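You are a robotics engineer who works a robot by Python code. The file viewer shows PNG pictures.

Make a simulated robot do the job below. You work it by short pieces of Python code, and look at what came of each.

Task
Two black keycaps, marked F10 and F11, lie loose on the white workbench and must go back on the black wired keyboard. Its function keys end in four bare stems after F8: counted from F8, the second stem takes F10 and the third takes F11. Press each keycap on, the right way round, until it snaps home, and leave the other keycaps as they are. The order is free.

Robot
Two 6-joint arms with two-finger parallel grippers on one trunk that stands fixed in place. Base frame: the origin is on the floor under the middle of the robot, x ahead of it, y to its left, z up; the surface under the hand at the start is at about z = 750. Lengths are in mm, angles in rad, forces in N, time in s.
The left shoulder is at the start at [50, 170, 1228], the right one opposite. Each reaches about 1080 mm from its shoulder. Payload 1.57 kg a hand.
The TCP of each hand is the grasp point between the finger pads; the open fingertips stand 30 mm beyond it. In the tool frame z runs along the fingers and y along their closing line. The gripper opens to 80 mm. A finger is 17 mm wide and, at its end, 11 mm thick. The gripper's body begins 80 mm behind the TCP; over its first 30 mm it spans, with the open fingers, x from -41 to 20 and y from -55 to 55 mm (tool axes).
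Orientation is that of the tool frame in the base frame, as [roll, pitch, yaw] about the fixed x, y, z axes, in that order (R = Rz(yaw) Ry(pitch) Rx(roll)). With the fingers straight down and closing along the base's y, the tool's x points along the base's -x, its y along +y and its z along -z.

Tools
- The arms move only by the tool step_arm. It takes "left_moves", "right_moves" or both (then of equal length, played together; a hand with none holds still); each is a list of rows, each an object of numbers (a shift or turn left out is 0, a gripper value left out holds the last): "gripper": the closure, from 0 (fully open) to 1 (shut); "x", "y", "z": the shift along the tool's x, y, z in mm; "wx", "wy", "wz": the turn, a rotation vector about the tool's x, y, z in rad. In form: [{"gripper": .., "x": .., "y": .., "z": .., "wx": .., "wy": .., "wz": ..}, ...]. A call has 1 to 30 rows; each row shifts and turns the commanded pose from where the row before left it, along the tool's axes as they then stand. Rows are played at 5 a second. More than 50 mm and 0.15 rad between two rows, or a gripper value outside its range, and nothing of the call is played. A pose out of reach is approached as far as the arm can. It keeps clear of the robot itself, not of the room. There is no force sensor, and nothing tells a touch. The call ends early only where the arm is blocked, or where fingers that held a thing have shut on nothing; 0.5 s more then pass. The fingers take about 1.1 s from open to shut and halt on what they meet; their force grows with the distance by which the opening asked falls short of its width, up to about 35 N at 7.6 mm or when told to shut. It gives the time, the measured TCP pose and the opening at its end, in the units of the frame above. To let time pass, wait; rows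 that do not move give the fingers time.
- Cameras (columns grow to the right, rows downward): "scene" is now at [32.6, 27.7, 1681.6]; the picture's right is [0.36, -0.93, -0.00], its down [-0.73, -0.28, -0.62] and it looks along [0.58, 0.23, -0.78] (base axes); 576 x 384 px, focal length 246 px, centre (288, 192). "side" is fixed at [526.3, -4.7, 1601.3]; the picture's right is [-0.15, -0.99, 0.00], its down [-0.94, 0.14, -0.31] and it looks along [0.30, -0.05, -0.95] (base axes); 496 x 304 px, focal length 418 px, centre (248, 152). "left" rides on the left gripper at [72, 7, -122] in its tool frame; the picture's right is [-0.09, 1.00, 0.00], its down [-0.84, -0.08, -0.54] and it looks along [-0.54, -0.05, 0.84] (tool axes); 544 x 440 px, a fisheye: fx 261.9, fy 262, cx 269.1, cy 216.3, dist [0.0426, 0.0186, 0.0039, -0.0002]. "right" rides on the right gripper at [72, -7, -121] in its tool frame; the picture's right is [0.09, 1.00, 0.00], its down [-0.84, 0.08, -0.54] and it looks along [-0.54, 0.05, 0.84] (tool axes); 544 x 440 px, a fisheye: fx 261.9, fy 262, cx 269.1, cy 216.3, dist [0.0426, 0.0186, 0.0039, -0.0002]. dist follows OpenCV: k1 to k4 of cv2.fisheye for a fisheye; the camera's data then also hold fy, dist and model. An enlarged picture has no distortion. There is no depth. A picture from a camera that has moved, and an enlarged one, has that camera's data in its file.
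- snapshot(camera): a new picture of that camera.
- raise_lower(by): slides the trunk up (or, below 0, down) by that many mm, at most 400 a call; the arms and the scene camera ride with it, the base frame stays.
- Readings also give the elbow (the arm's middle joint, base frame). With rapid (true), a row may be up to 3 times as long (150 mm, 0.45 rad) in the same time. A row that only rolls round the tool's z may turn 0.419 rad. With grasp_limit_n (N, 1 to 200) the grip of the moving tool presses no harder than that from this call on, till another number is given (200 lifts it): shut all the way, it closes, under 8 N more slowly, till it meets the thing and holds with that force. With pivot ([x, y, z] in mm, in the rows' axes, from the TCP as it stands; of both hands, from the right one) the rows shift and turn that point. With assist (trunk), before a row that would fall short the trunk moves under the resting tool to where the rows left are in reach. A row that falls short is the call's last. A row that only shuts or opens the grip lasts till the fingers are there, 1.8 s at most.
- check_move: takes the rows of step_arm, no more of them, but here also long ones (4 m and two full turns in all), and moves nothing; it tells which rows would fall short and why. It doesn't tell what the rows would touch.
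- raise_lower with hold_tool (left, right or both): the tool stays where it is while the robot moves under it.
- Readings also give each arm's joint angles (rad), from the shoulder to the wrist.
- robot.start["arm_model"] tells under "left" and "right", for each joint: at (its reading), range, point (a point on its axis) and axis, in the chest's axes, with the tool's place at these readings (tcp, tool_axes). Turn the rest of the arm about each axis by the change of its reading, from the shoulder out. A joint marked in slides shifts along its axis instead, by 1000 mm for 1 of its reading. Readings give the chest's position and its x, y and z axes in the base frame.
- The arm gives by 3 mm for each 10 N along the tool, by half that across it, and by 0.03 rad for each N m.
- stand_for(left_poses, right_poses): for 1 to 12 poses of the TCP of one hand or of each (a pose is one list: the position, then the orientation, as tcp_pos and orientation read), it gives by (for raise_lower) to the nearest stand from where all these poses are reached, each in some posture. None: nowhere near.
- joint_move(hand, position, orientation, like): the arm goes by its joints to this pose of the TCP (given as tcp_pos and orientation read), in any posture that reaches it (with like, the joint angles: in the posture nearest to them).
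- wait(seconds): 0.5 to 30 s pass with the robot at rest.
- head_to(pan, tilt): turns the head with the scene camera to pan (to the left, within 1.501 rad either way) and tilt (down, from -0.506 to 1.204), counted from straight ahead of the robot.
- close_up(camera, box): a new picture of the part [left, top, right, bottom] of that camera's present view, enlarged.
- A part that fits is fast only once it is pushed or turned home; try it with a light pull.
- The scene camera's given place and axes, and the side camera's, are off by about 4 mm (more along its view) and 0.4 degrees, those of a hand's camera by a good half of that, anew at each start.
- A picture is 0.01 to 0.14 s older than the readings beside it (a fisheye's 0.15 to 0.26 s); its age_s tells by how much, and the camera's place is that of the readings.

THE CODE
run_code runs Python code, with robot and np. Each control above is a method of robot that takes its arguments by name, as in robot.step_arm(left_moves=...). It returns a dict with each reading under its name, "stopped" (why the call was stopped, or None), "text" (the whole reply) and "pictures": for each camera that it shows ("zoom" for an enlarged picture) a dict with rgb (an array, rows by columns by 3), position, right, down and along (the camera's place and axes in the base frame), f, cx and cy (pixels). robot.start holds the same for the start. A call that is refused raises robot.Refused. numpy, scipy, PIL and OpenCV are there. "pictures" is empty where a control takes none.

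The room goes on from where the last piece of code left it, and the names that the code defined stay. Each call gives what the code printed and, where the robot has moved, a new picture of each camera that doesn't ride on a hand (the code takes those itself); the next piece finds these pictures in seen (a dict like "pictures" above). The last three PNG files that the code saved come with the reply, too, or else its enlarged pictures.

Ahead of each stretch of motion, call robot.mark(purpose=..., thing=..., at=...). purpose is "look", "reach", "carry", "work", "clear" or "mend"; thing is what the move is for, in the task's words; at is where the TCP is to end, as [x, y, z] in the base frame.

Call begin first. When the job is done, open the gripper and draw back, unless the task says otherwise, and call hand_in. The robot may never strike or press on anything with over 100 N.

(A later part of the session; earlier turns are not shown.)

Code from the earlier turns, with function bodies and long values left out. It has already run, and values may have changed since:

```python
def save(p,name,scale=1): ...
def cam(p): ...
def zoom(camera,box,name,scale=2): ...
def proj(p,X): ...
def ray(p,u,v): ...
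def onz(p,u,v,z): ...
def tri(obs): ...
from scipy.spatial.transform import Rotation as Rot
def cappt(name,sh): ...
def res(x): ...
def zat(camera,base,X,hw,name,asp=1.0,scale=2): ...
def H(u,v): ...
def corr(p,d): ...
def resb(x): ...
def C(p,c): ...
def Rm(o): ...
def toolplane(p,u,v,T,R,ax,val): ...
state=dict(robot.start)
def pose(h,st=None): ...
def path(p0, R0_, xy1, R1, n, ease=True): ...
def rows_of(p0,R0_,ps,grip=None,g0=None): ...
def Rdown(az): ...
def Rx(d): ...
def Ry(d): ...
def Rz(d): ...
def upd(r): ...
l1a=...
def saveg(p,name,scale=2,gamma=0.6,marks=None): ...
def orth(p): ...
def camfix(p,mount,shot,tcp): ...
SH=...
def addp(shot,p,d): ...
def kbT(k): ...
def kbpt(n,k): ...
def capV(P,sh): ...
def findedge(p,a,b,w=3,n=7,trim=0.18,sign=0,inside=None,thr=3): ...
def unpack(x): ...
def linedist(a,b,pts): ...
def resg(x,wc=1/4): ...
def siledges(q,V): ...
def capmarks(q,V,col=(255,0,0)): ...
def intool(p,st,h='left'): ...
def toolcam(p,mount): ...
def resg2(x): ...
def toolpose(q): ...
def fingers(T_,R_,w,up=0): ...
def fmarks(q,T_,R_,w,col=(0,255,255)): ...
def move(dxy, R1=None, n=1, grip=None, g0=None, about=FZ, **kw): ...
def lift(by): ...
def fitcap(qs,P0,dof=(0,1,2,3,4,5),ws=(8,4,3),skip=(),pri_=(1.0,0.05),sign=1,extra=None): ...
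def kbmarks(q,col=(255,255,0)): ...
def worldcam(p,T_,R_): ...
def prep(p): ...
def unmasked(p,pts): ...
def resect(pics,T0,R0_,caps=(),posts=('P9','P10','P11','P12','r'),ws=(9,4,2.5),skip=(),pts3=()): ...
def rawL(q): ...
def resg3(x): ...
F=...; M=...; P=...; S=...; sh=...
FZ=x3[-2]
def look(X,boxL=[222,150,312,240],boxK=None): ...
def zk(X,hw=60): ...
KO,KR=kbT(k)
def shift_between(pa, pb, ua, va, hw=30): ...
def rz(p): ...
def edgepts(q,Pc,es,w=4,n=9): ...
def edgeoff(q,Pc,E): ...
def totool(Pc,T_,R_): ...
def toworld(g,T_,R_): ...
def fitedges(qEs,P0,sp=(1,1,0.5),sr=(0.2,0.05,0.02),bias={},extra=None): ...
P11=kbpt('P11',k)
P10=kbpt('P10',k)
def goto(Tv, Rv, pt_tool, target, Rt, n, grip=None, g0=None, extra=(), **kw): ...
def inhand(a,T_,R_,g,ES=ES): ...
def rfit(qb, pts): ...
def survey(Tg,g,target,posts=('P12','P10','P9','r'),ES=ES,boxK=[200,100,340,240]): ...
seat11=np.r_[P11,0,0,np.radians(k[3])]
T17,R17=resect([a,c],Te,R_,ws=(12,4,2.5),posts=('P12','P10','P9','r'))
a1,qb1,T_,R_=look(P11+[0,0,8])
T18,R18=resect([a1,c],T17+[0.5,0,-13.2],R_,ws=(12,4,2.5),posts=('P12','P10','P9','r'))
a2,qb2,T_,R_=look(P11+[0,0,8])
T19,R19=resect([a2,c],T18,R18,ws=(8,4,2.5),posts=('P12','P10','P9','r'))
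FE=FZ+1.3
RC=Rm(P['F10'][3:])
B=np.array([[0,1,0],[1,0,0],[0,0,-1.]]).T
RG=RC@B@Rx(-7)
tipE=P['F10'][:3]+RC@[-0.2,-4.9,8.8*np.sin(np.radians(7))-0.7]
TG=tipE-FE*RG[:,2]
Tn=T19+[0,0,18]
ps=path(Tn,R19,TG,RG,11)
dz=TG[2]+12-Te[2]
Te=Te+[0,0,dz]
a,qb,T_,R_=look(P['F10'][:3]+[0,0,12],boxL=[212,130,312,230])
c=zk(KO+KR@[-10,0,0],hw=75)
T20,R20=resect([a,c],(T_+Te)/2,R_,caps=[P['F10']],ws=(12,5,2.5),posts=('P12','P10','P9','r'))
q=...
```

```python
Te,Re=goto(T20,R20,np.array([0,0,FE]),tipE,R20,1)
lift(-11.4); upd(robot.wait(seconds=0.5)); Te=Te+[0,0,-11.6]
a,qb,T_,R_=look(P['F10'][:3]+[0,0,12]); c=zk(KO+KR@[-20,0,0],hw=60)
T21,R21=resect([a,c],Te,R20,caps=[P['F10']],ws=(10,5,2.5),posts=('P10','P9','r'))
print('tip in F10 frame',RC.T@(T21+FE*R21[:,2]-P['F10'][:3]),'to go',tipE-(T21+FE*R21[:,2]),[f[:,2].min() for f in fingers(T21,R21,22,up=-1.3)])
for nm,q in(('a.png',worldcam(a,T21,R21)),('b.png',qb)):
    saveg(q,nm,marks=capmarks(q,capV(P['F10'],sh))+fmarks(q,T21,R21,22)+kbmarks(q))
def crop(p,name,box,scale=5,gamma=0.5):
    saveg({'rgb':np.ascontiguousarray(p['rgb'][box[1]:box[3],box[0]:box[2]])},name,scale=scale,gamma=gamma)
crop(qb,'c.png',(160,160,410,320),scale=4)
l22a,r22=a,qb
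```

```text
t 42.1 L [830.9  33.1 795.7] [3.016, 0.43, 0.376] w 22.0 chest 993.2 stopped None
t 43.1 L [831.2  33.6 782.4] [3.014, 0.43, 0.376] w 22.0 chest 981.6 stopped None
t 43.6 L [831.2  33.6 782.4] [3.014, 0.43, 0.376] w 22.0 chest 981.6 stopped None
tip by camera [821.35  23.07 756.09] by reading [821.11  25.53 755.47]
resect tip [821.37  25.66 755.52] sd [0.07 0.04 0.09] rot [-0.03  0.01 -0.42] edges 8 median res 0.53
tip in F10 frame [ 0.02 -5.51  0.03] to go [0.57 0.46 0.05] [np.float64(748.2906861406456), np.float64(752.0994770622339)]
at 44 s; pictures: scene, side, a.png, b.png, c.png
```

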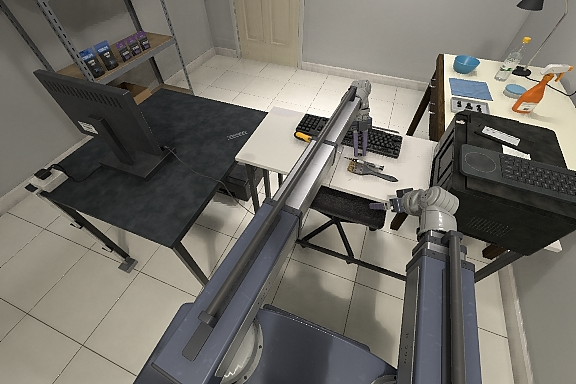

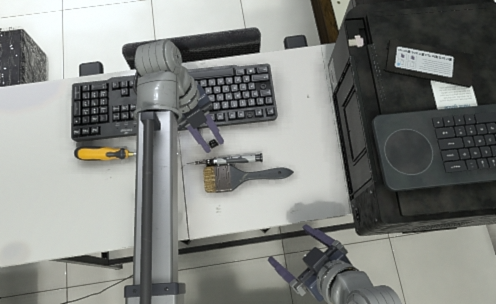

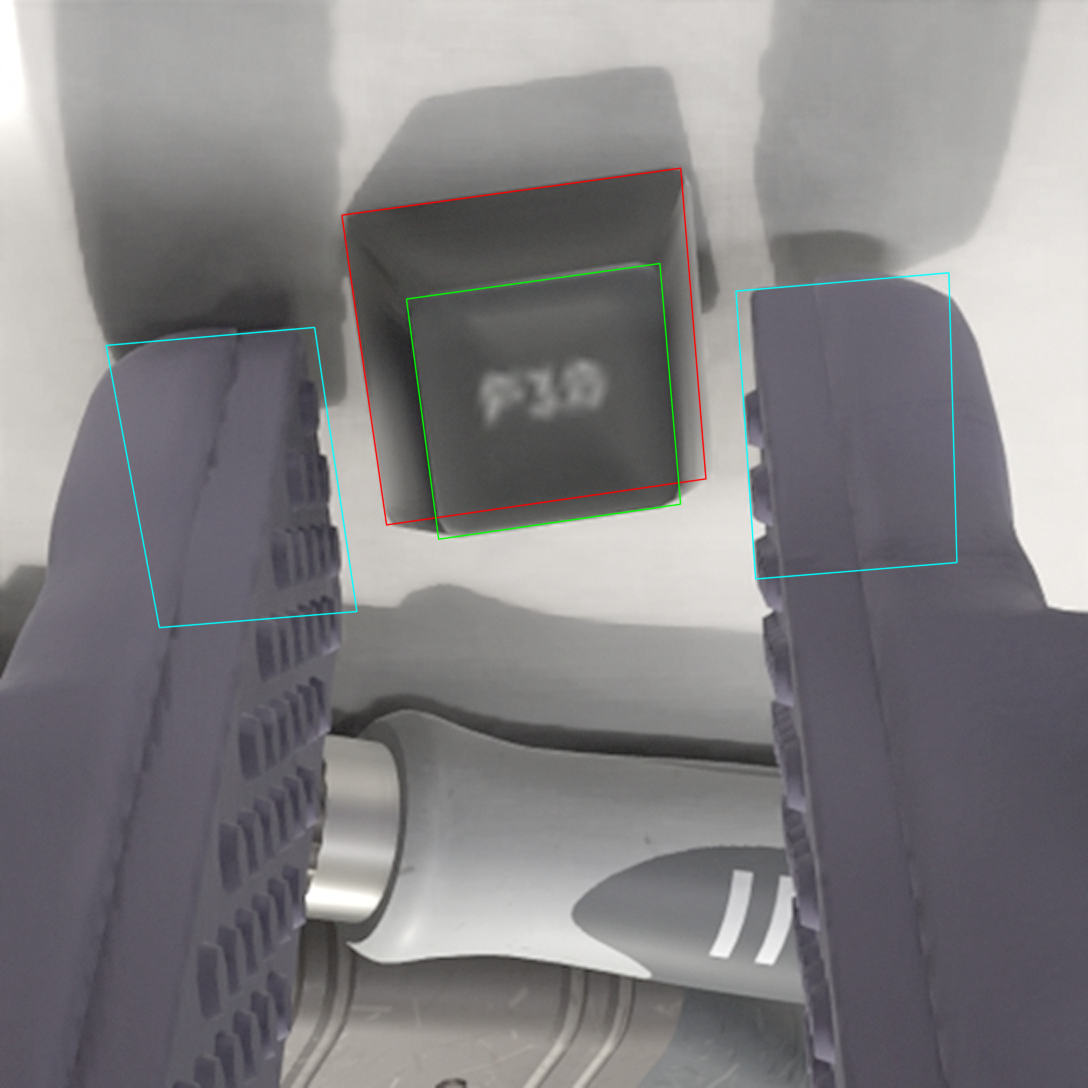

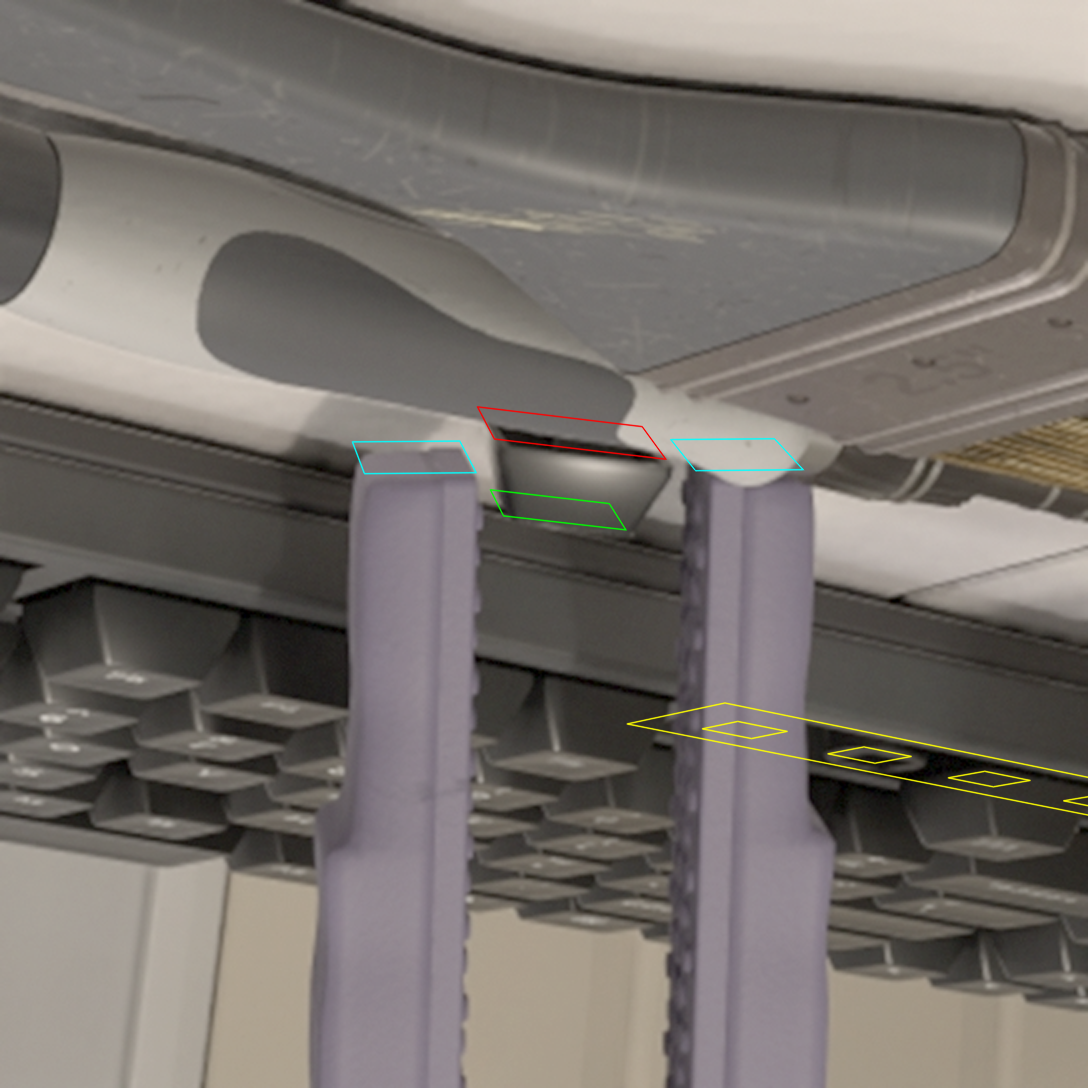

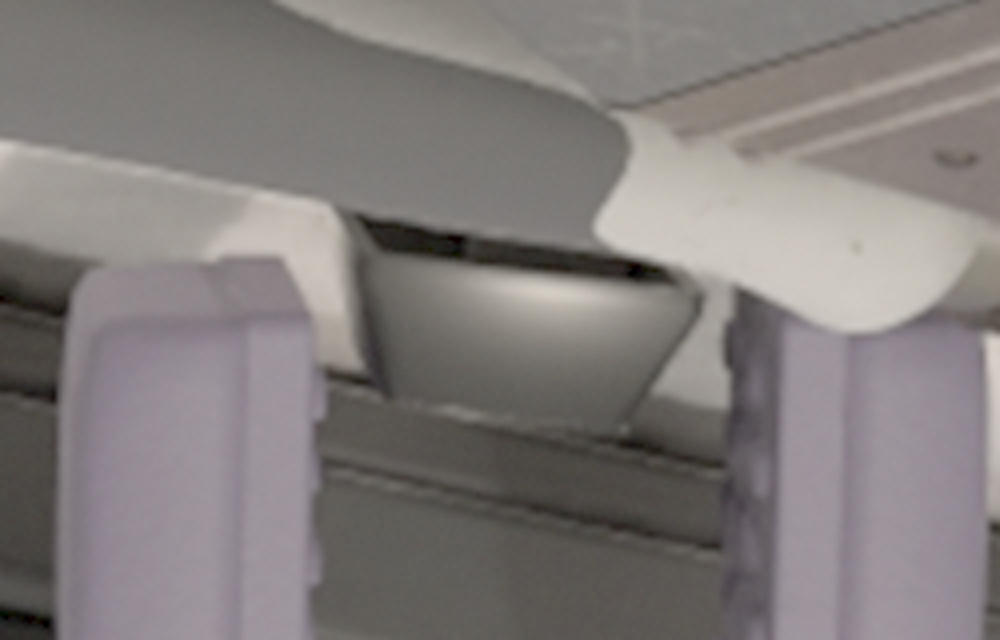

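```python
g0=totool(P['F10'],T21,R21); print(g0[0])
upd(robot.step_arm(left_moves=[{'gripper':1-14.2/80},{},{}]))
a,qb,T_,R_=look(P['F10'][:3]+[0,0,12])
ES10={(0,1):1,(4,5):0,(6,7):1,(7,4):0,(5,6):0}
Q,g=inhand(a,T21,R21,g0,ES10)
q=worldcam(a,T21,R21); saveg(q,'a.png',marks=capmarks(q,capV(Q,sh))+fmarks(q,T21,R21,state['left_grip_width'])); saveg(a,'b.png')
crop(qb,'c.png',(160,160,410,320),scale=4); l23a,r23=a,qb
```

```text
[ 5.51 -0.04 31.23]
t 44.7 L [831.5  33.9 783.1] [3.016, 0.43, 0.376] w 16.6 chest 981.6 stopped None
tip by camera [822.55  24.48 756.58] by reading [821.38  25.88 756.16]
cap [825.84  27.69 753.1 ] [-25.72   4.4  -70.77] in tool [ 5.47 -0.26 30.02]
at 45 s; pictures: scene, side, a.png, b.png, c.png
```

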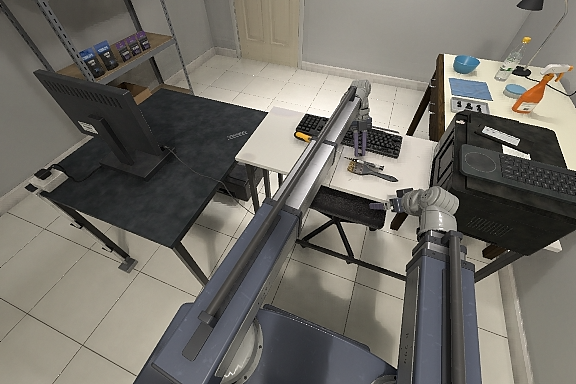

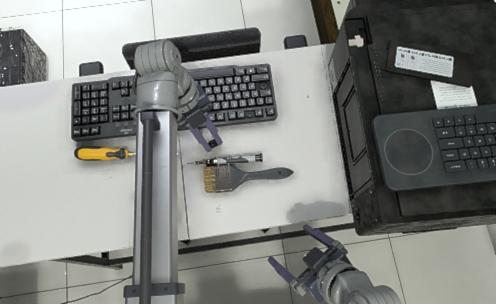

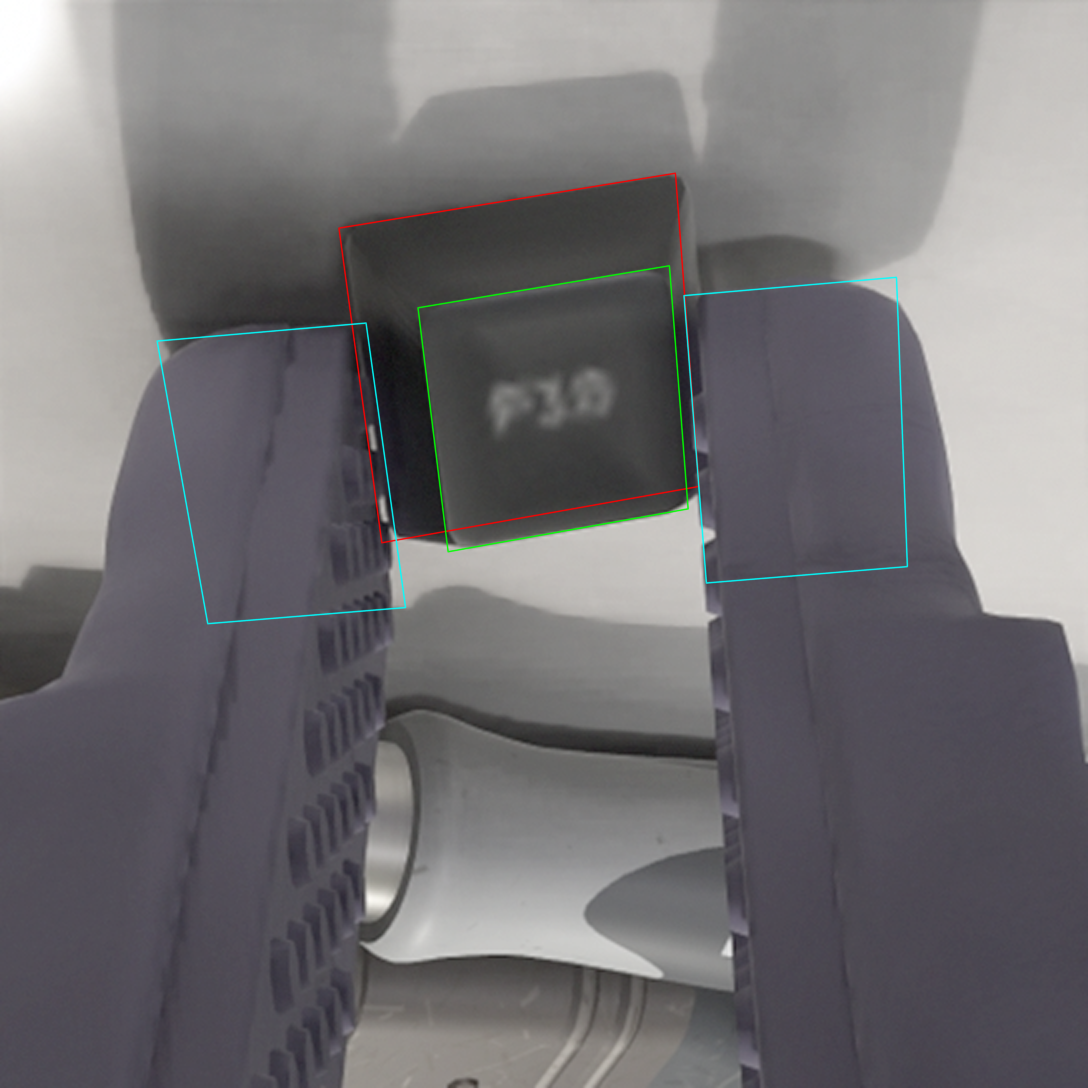

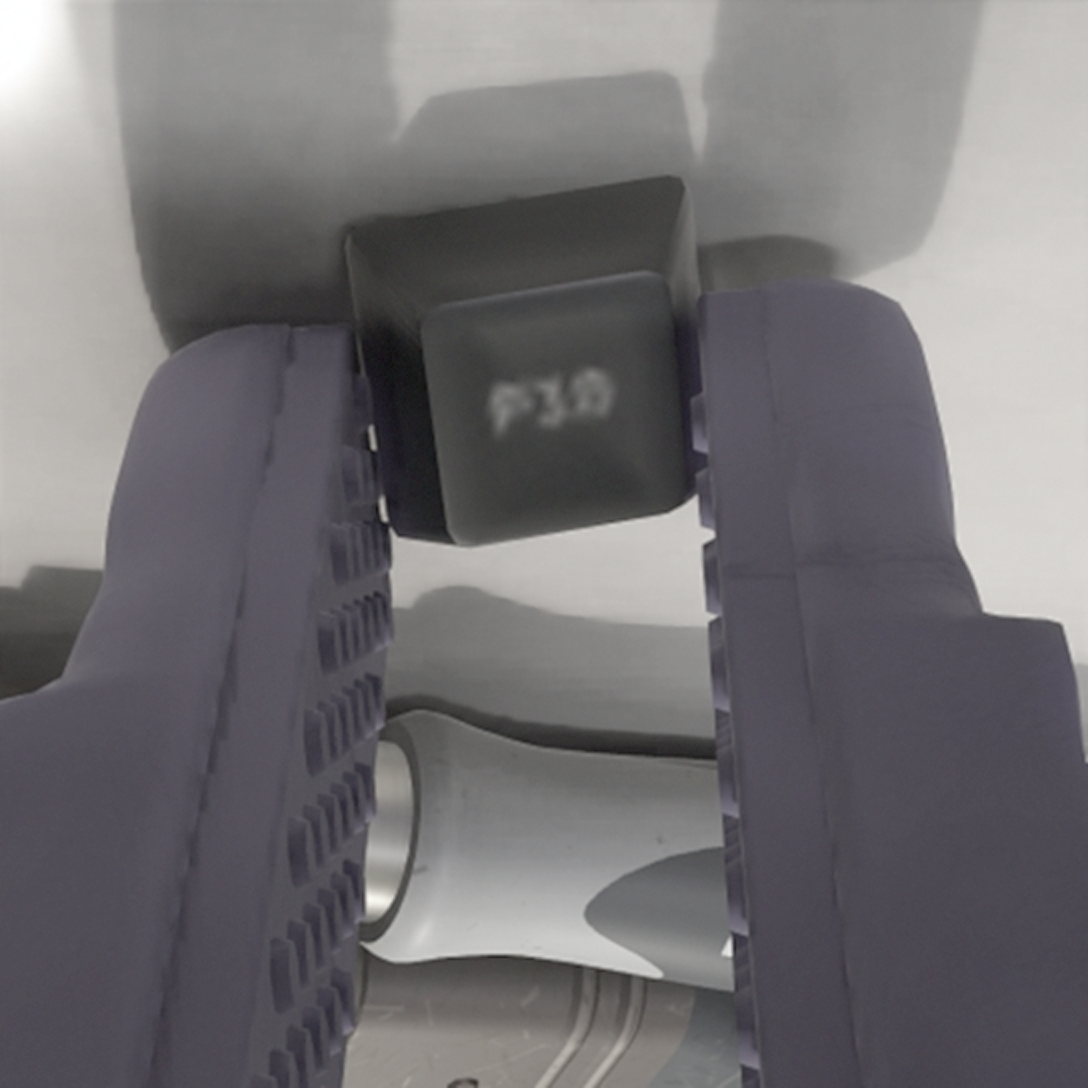

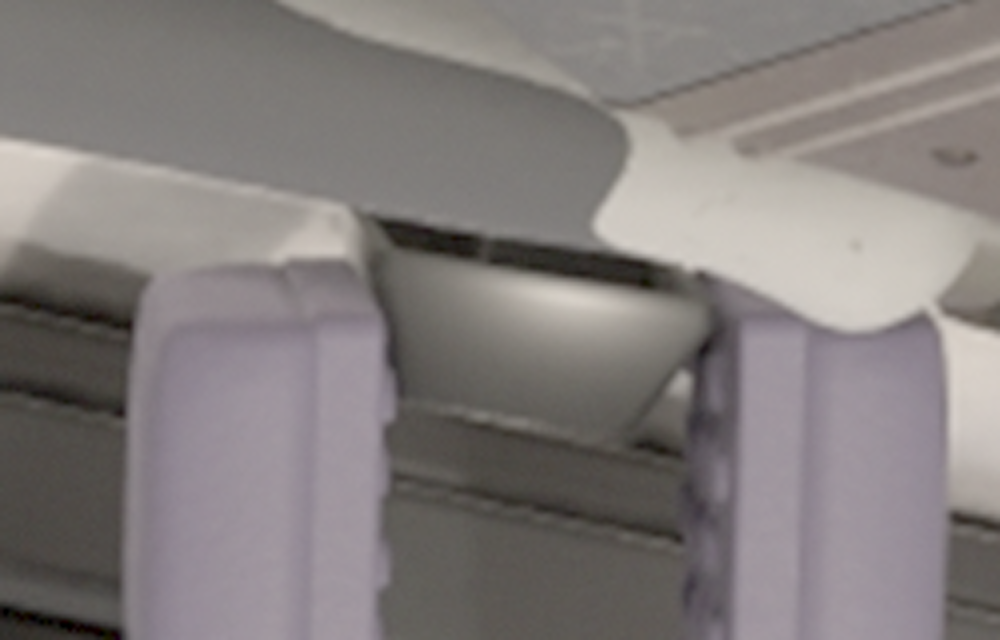

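```python
Rt=KR@B@Rx(-11); stem=g[0]+g[1]@[0,0,-3.0]
ps=path(T21,R21,P10-Rt@stem,Rt,24)
print([(round((p_+R_@stem)[0]),round((p_+R_@stem)[2],1)) for p_,R_ in ps])
robot.mark(purpose='carry',thing='F10 keycap',at=(P10+[0,0,-0.5]-Rt@stem).tolist())
up=780-min((p_+R_@stem)[2] for p_,R_ in ps); print(up)
lift(up)
T22=T21+[0,0,up]; R22=R21
a,qb,T_,R_=look(P['F10'][:3]+[0,0,up])
Q,g=inhand(a,T22,R22,(g[0]+[0,0,0.7],g[1]),ES10)
q=worldcam(a,T22,R22); saveg(q,'a.png',marks=capmarks(q,capV(Q,sh))+fmarks(q,T22,R22,state['left_grip_width']))
saveg(qb,'b.png',marks=capmarks(qb,capV(Q,sh))+fmarks(qb,T22,R22,state['left_grip_width']))
crop(qb,'c.png',(160,130,410,320),scale=4); l24a,r24=a,qb
```

```text
[(826, np.float64(749.5)), (828, np.float64(748.4)), (831, np.float64(747.1)), (833, np.float64(745.5)), (836, np.float64(743.9)), (839, np.float64(742.1)), (842, np.float64(740.2)), (846, np.float64(738.3)), (849, np.float64(736.4)), (852, np.float64(734.6)), (855, np.float64(733.0)), (858, np.float64(731.6)), (862, np.float64(730.4)), (864, np.float64(729.5)), (867, np.float64(728.9)), (870, np.float64(728.6)), (872, np.float64(728.6)), (874, np.float64(728.9)), (876, np.float64(729.3)), (878, np.float64(729.9)), (879, np.float64(730.6)), (881, np.float64(731.3)), (882, np.float64(732.0)), (883, np.float64(732.7))]
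51.37067496711097
t 45.9 L [832.7  31.9 834.1] [3.016, 0.432, 0.376] w 16.6 chest 1033.4 stopped None
tip by camera [822.46  24.37 808.03] by reading [822.53  23.86 807.18]
cap [825.41  27.47 804.07] [-25.85   4.3  -70.79] in tool [ 5.2  -0.28 30.58]
at 46 s; pictures: scene, side, a.png, b.png, c.png
```

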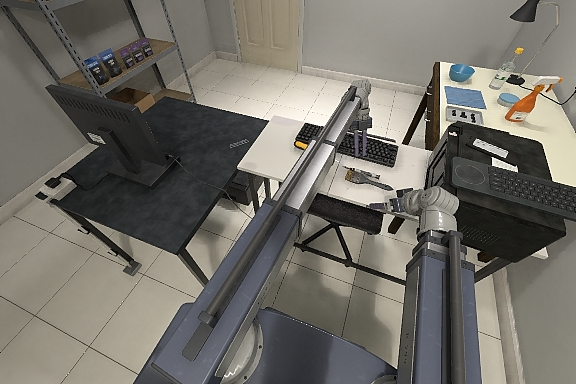

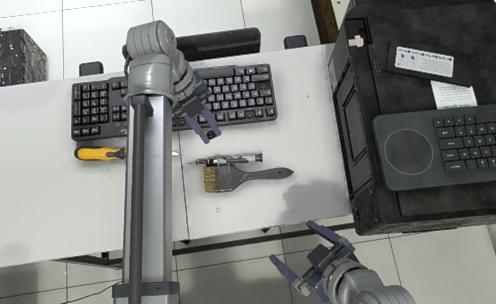

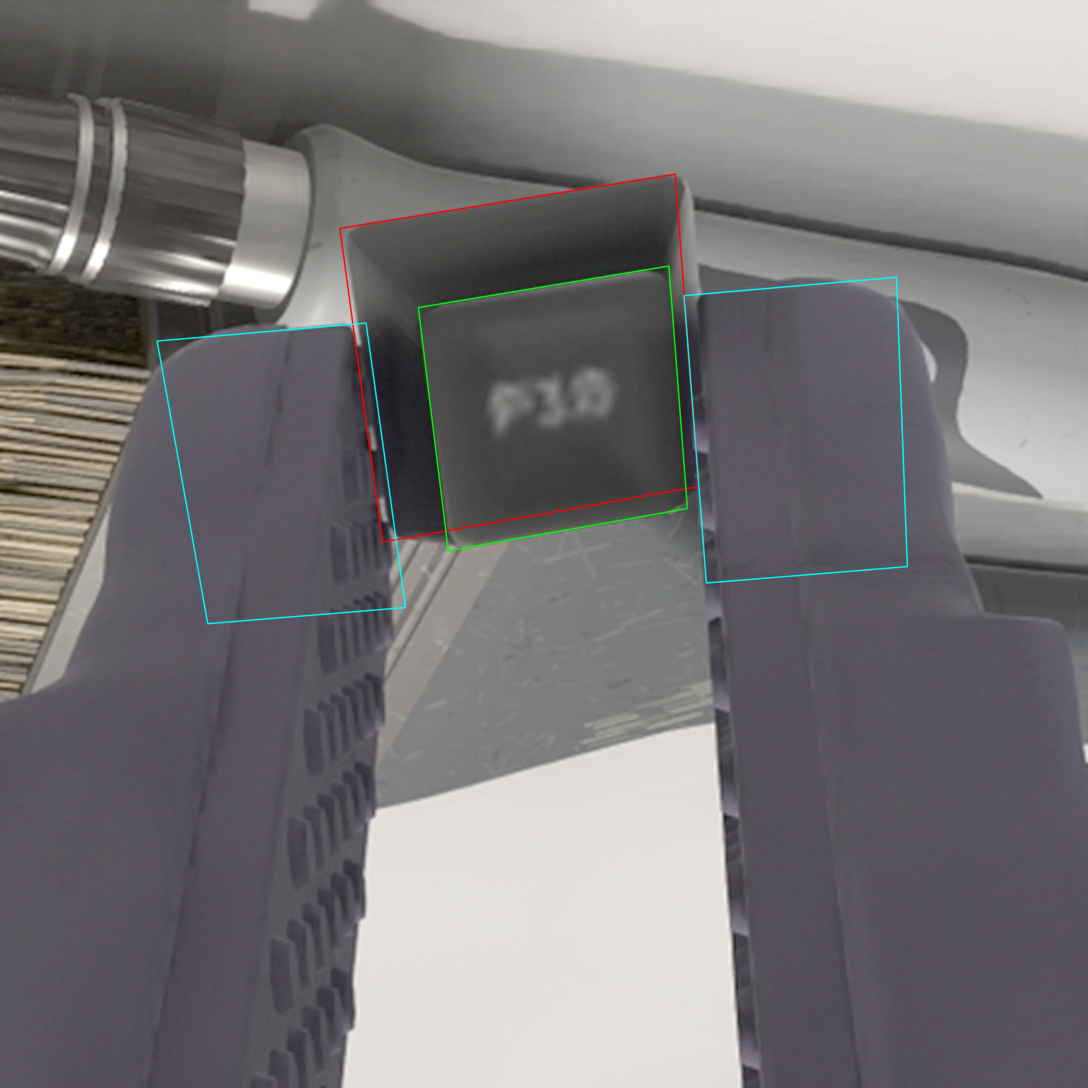

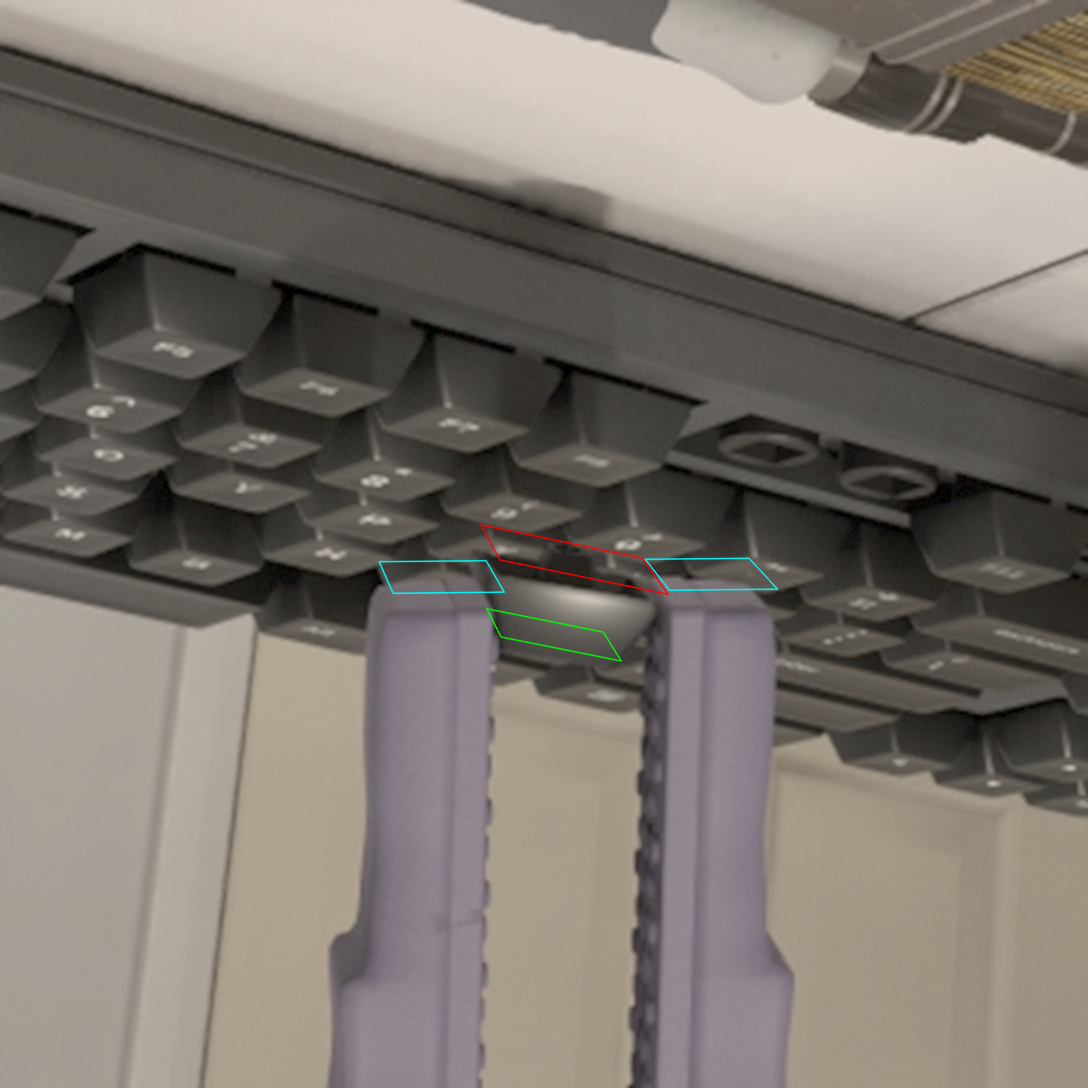

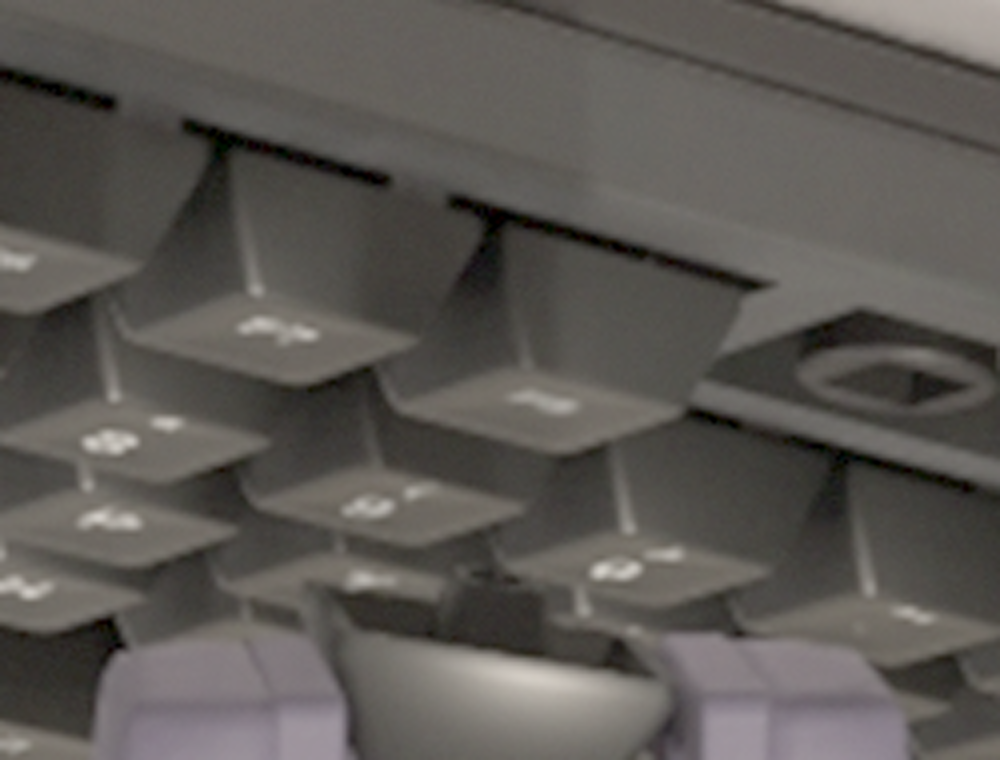

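```python
Pc=toworld((np.array([4.9,-0.05,31.2]),g0[1]@Ry(3.0)),T22,R22); q=worldcam(l24a,T22,R22)
prep(l22a); q0=worldcam(l22a,T21,R21); ESb=dict(ES10); ESb[(3,0)]=1
bias={e:float(np.median(v)) for e,v in edgeoff(q0,P['F10'],edgepts(q0,P['F10'],ESb,w=3)).items()}; print(bias)
ESc={e:s_ for e,s_ in ESb.items() if e in bias and e!=(5,6)}
E=edgepts(q,Pc,ESc,w=3); Q=fitedges([(q,E)],Pc,sp=(0.3,0.3,0.2),sr=(0.03,0.02,0.02),bias=bias); print(edgeoff(q,Q,E))
g=totool(Q,T22,R22); print(g[0],'tool rel. to cap',np.degrees(Rot.from_matrix(B.T@g[1].T).as_rotvec()))
gF10=g
Rt=KR@g[1].T@Rx(2.0); stem=g[0]+g[1]@[0,0,-3.0]; print(np.degrees(Rot.from_matrix(Rt).as_euler('xyz')))
Te,Re=goto(T22,R22,stem,P10,Rt,24)
print('expected peg',Te+Re@stem-P10)
dz=(P10[2]+5.5)-(Te+Re@stem)[2]; print(dz)
a,qb,T_,R_=look(P10+[0,0,8]); c=robot.close_up(camera='left',box=[180,100,350,240])['pictures']['zoom']
T23,R23=resect([a,c],(T_+Te)/2,R_,ws=(10,5,2.5),posts=('P12','P9','r'))
q=worldcam(c,T23,R23); saveg(q,'a.png',gamma=0.5,marks=capmarks(q,capV(toworld(g,T23,R23),sh))+capmarks(q,capV(seat11,sh))+kbmarks(q)); saveg(qb,'b.png',gamma=0.5)
```

```text
{(0, 1): -0.7, (4, 5): -2.3, (6, 7): -0.4, (7, 4): 0.7, (5, 6): -2.05, (3, 0): -0.3}
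{(0, 1): array([-0.6, -0.7, -0.6, -0.6, -0.6, -0.7, -0.4,  1.9, -0.9]), (4, 5): array([-2.1, -2.2, -2.2, -2.2, -2.4, -2.2, -2.4, -2.4, -2.3]), (6, 7): array([-0.2, -0.5, -0.5, -0.5, -0.3,  0.2, -0.1,  0.1, -0.3]), (7, 4): array([0.5, 0.6, 0.7, 0.7, 0.7, 0.7, 0.7, 0.8, 0.9]), (3, 0): array([-0.6,  0.4,  1.1, -0.1, -0.4, -0.6, -0.7])}
[ 4.88  0.02 31.56] tool rel. to cap [-9.43 -0.31  0.66]
[172.57   0.26 177.51]
t 51.1 L [887.9 103.4 814.9] [3.015, -0.001, 3.094] w 16.2 chest 1033.5 stopped None
expected peg [ 0.    0.   14.04]
-8.543901269360617
tip by camera [886.45 107.14 784.61] by reading [888.05 107.17 785.26]
resect tip [888.26 107.55 784.84] sd [0.42 0.29 0.9 ] rot [ 0.01  0.01 -0.02] edges 5 median res 0.25
at 51 s; pictures: scene, side, a.png, b.png
```

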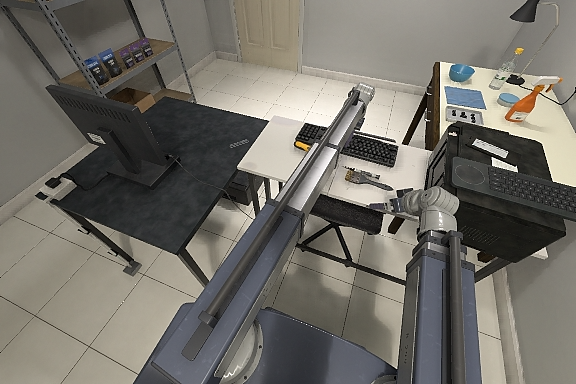

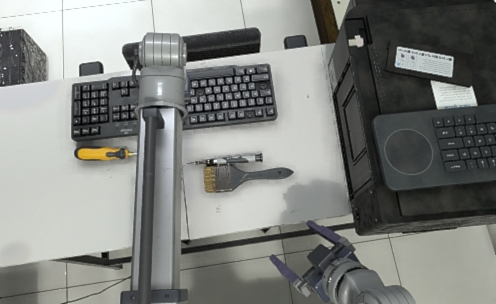

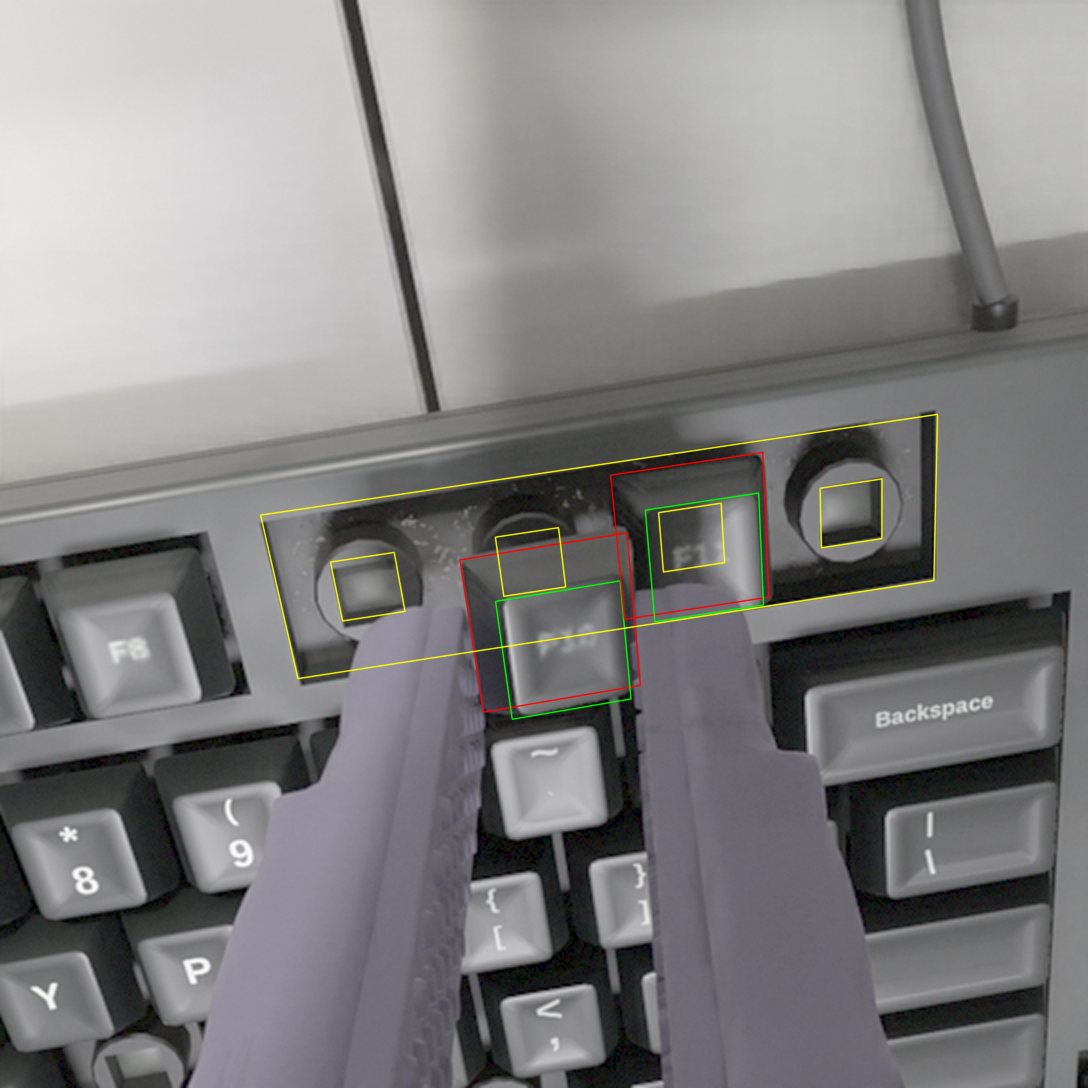

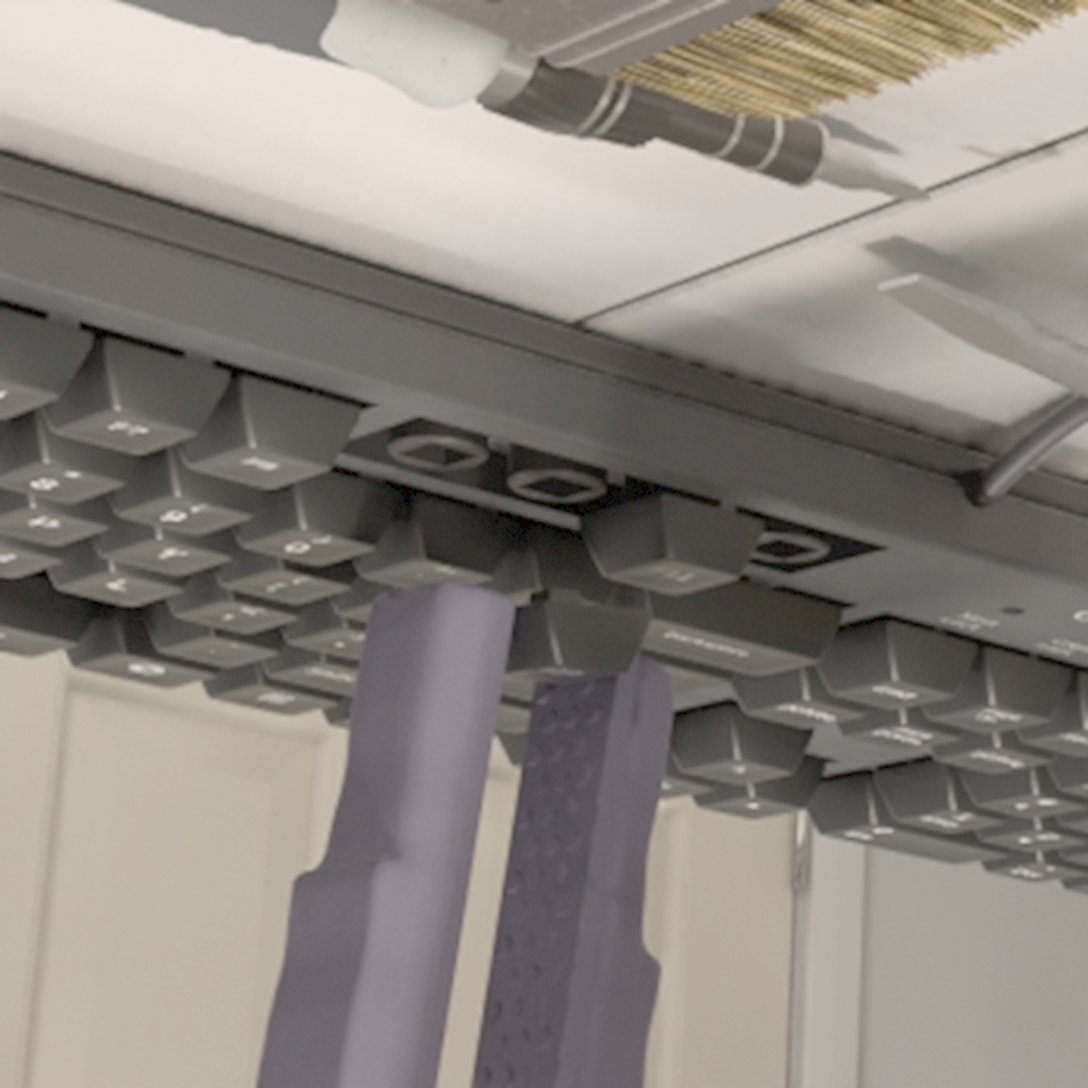

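```python
l25a=a
lift(-9); upd(robot.wait(seconds=0.5))
a,qb,T_,R_=look(P10+[0,0,8]); c=robot.close_up(camera='left',box=[195,110,340,240])['pictures']['zoom']
T24,R24=resect([a,c],T23+[0,0,-9],R_,ws=(10,5,2.5),posts=('P12','P9','r'))
for p in (l25a,a): print('legend shift',shift_between(l24a,p,276,200,hw=36)[0]-(276,200))
q=worldcam(a,T24,R24); saveg(q,'a.png',gamma=0.5,marks=capmarks(q,capV(toworld(g,T24,R24),sh)))
q=worldcam(c,T24,R24); saveg(q,'b.png',gamma=0.5,marks=kbmarks(q)+[(proj(q,np.array([F[n] for n in('+','0','~','F8')])),(255,0,0),None)])
saveg(qb,'c.png',gamma=0.45,marks=capmarks(qb,capV(toworld(g,T24,R24),sh))+kbmarks(qb)); l26a,l26c,r26=a,c,qb
```

```text
t 51.7 L [888.1 102.9 805.8] [3.015, -0.001, 3.094] w 16.2 chest 1024.6 stopped None
t 52.2 L [889.  102.5 805.7] [3.015, -0.001, 3.094] w 16.2 chest 1025.1 stopped None
tip by camera [888.27 106.84 776.22] by reading [889.15 106.27 776.06]
resect tip [888.42 107.64 775.96] sd [0.38 0.27 0.8 ] rot [ 0. -0. -0.] edges 4 median res 0.01
legend shift [ 5.59 -4.71]
legend shift [ 5.62 -4.67]
at 52 s; pictures: scene, side, a.png, b.png, c.png
```

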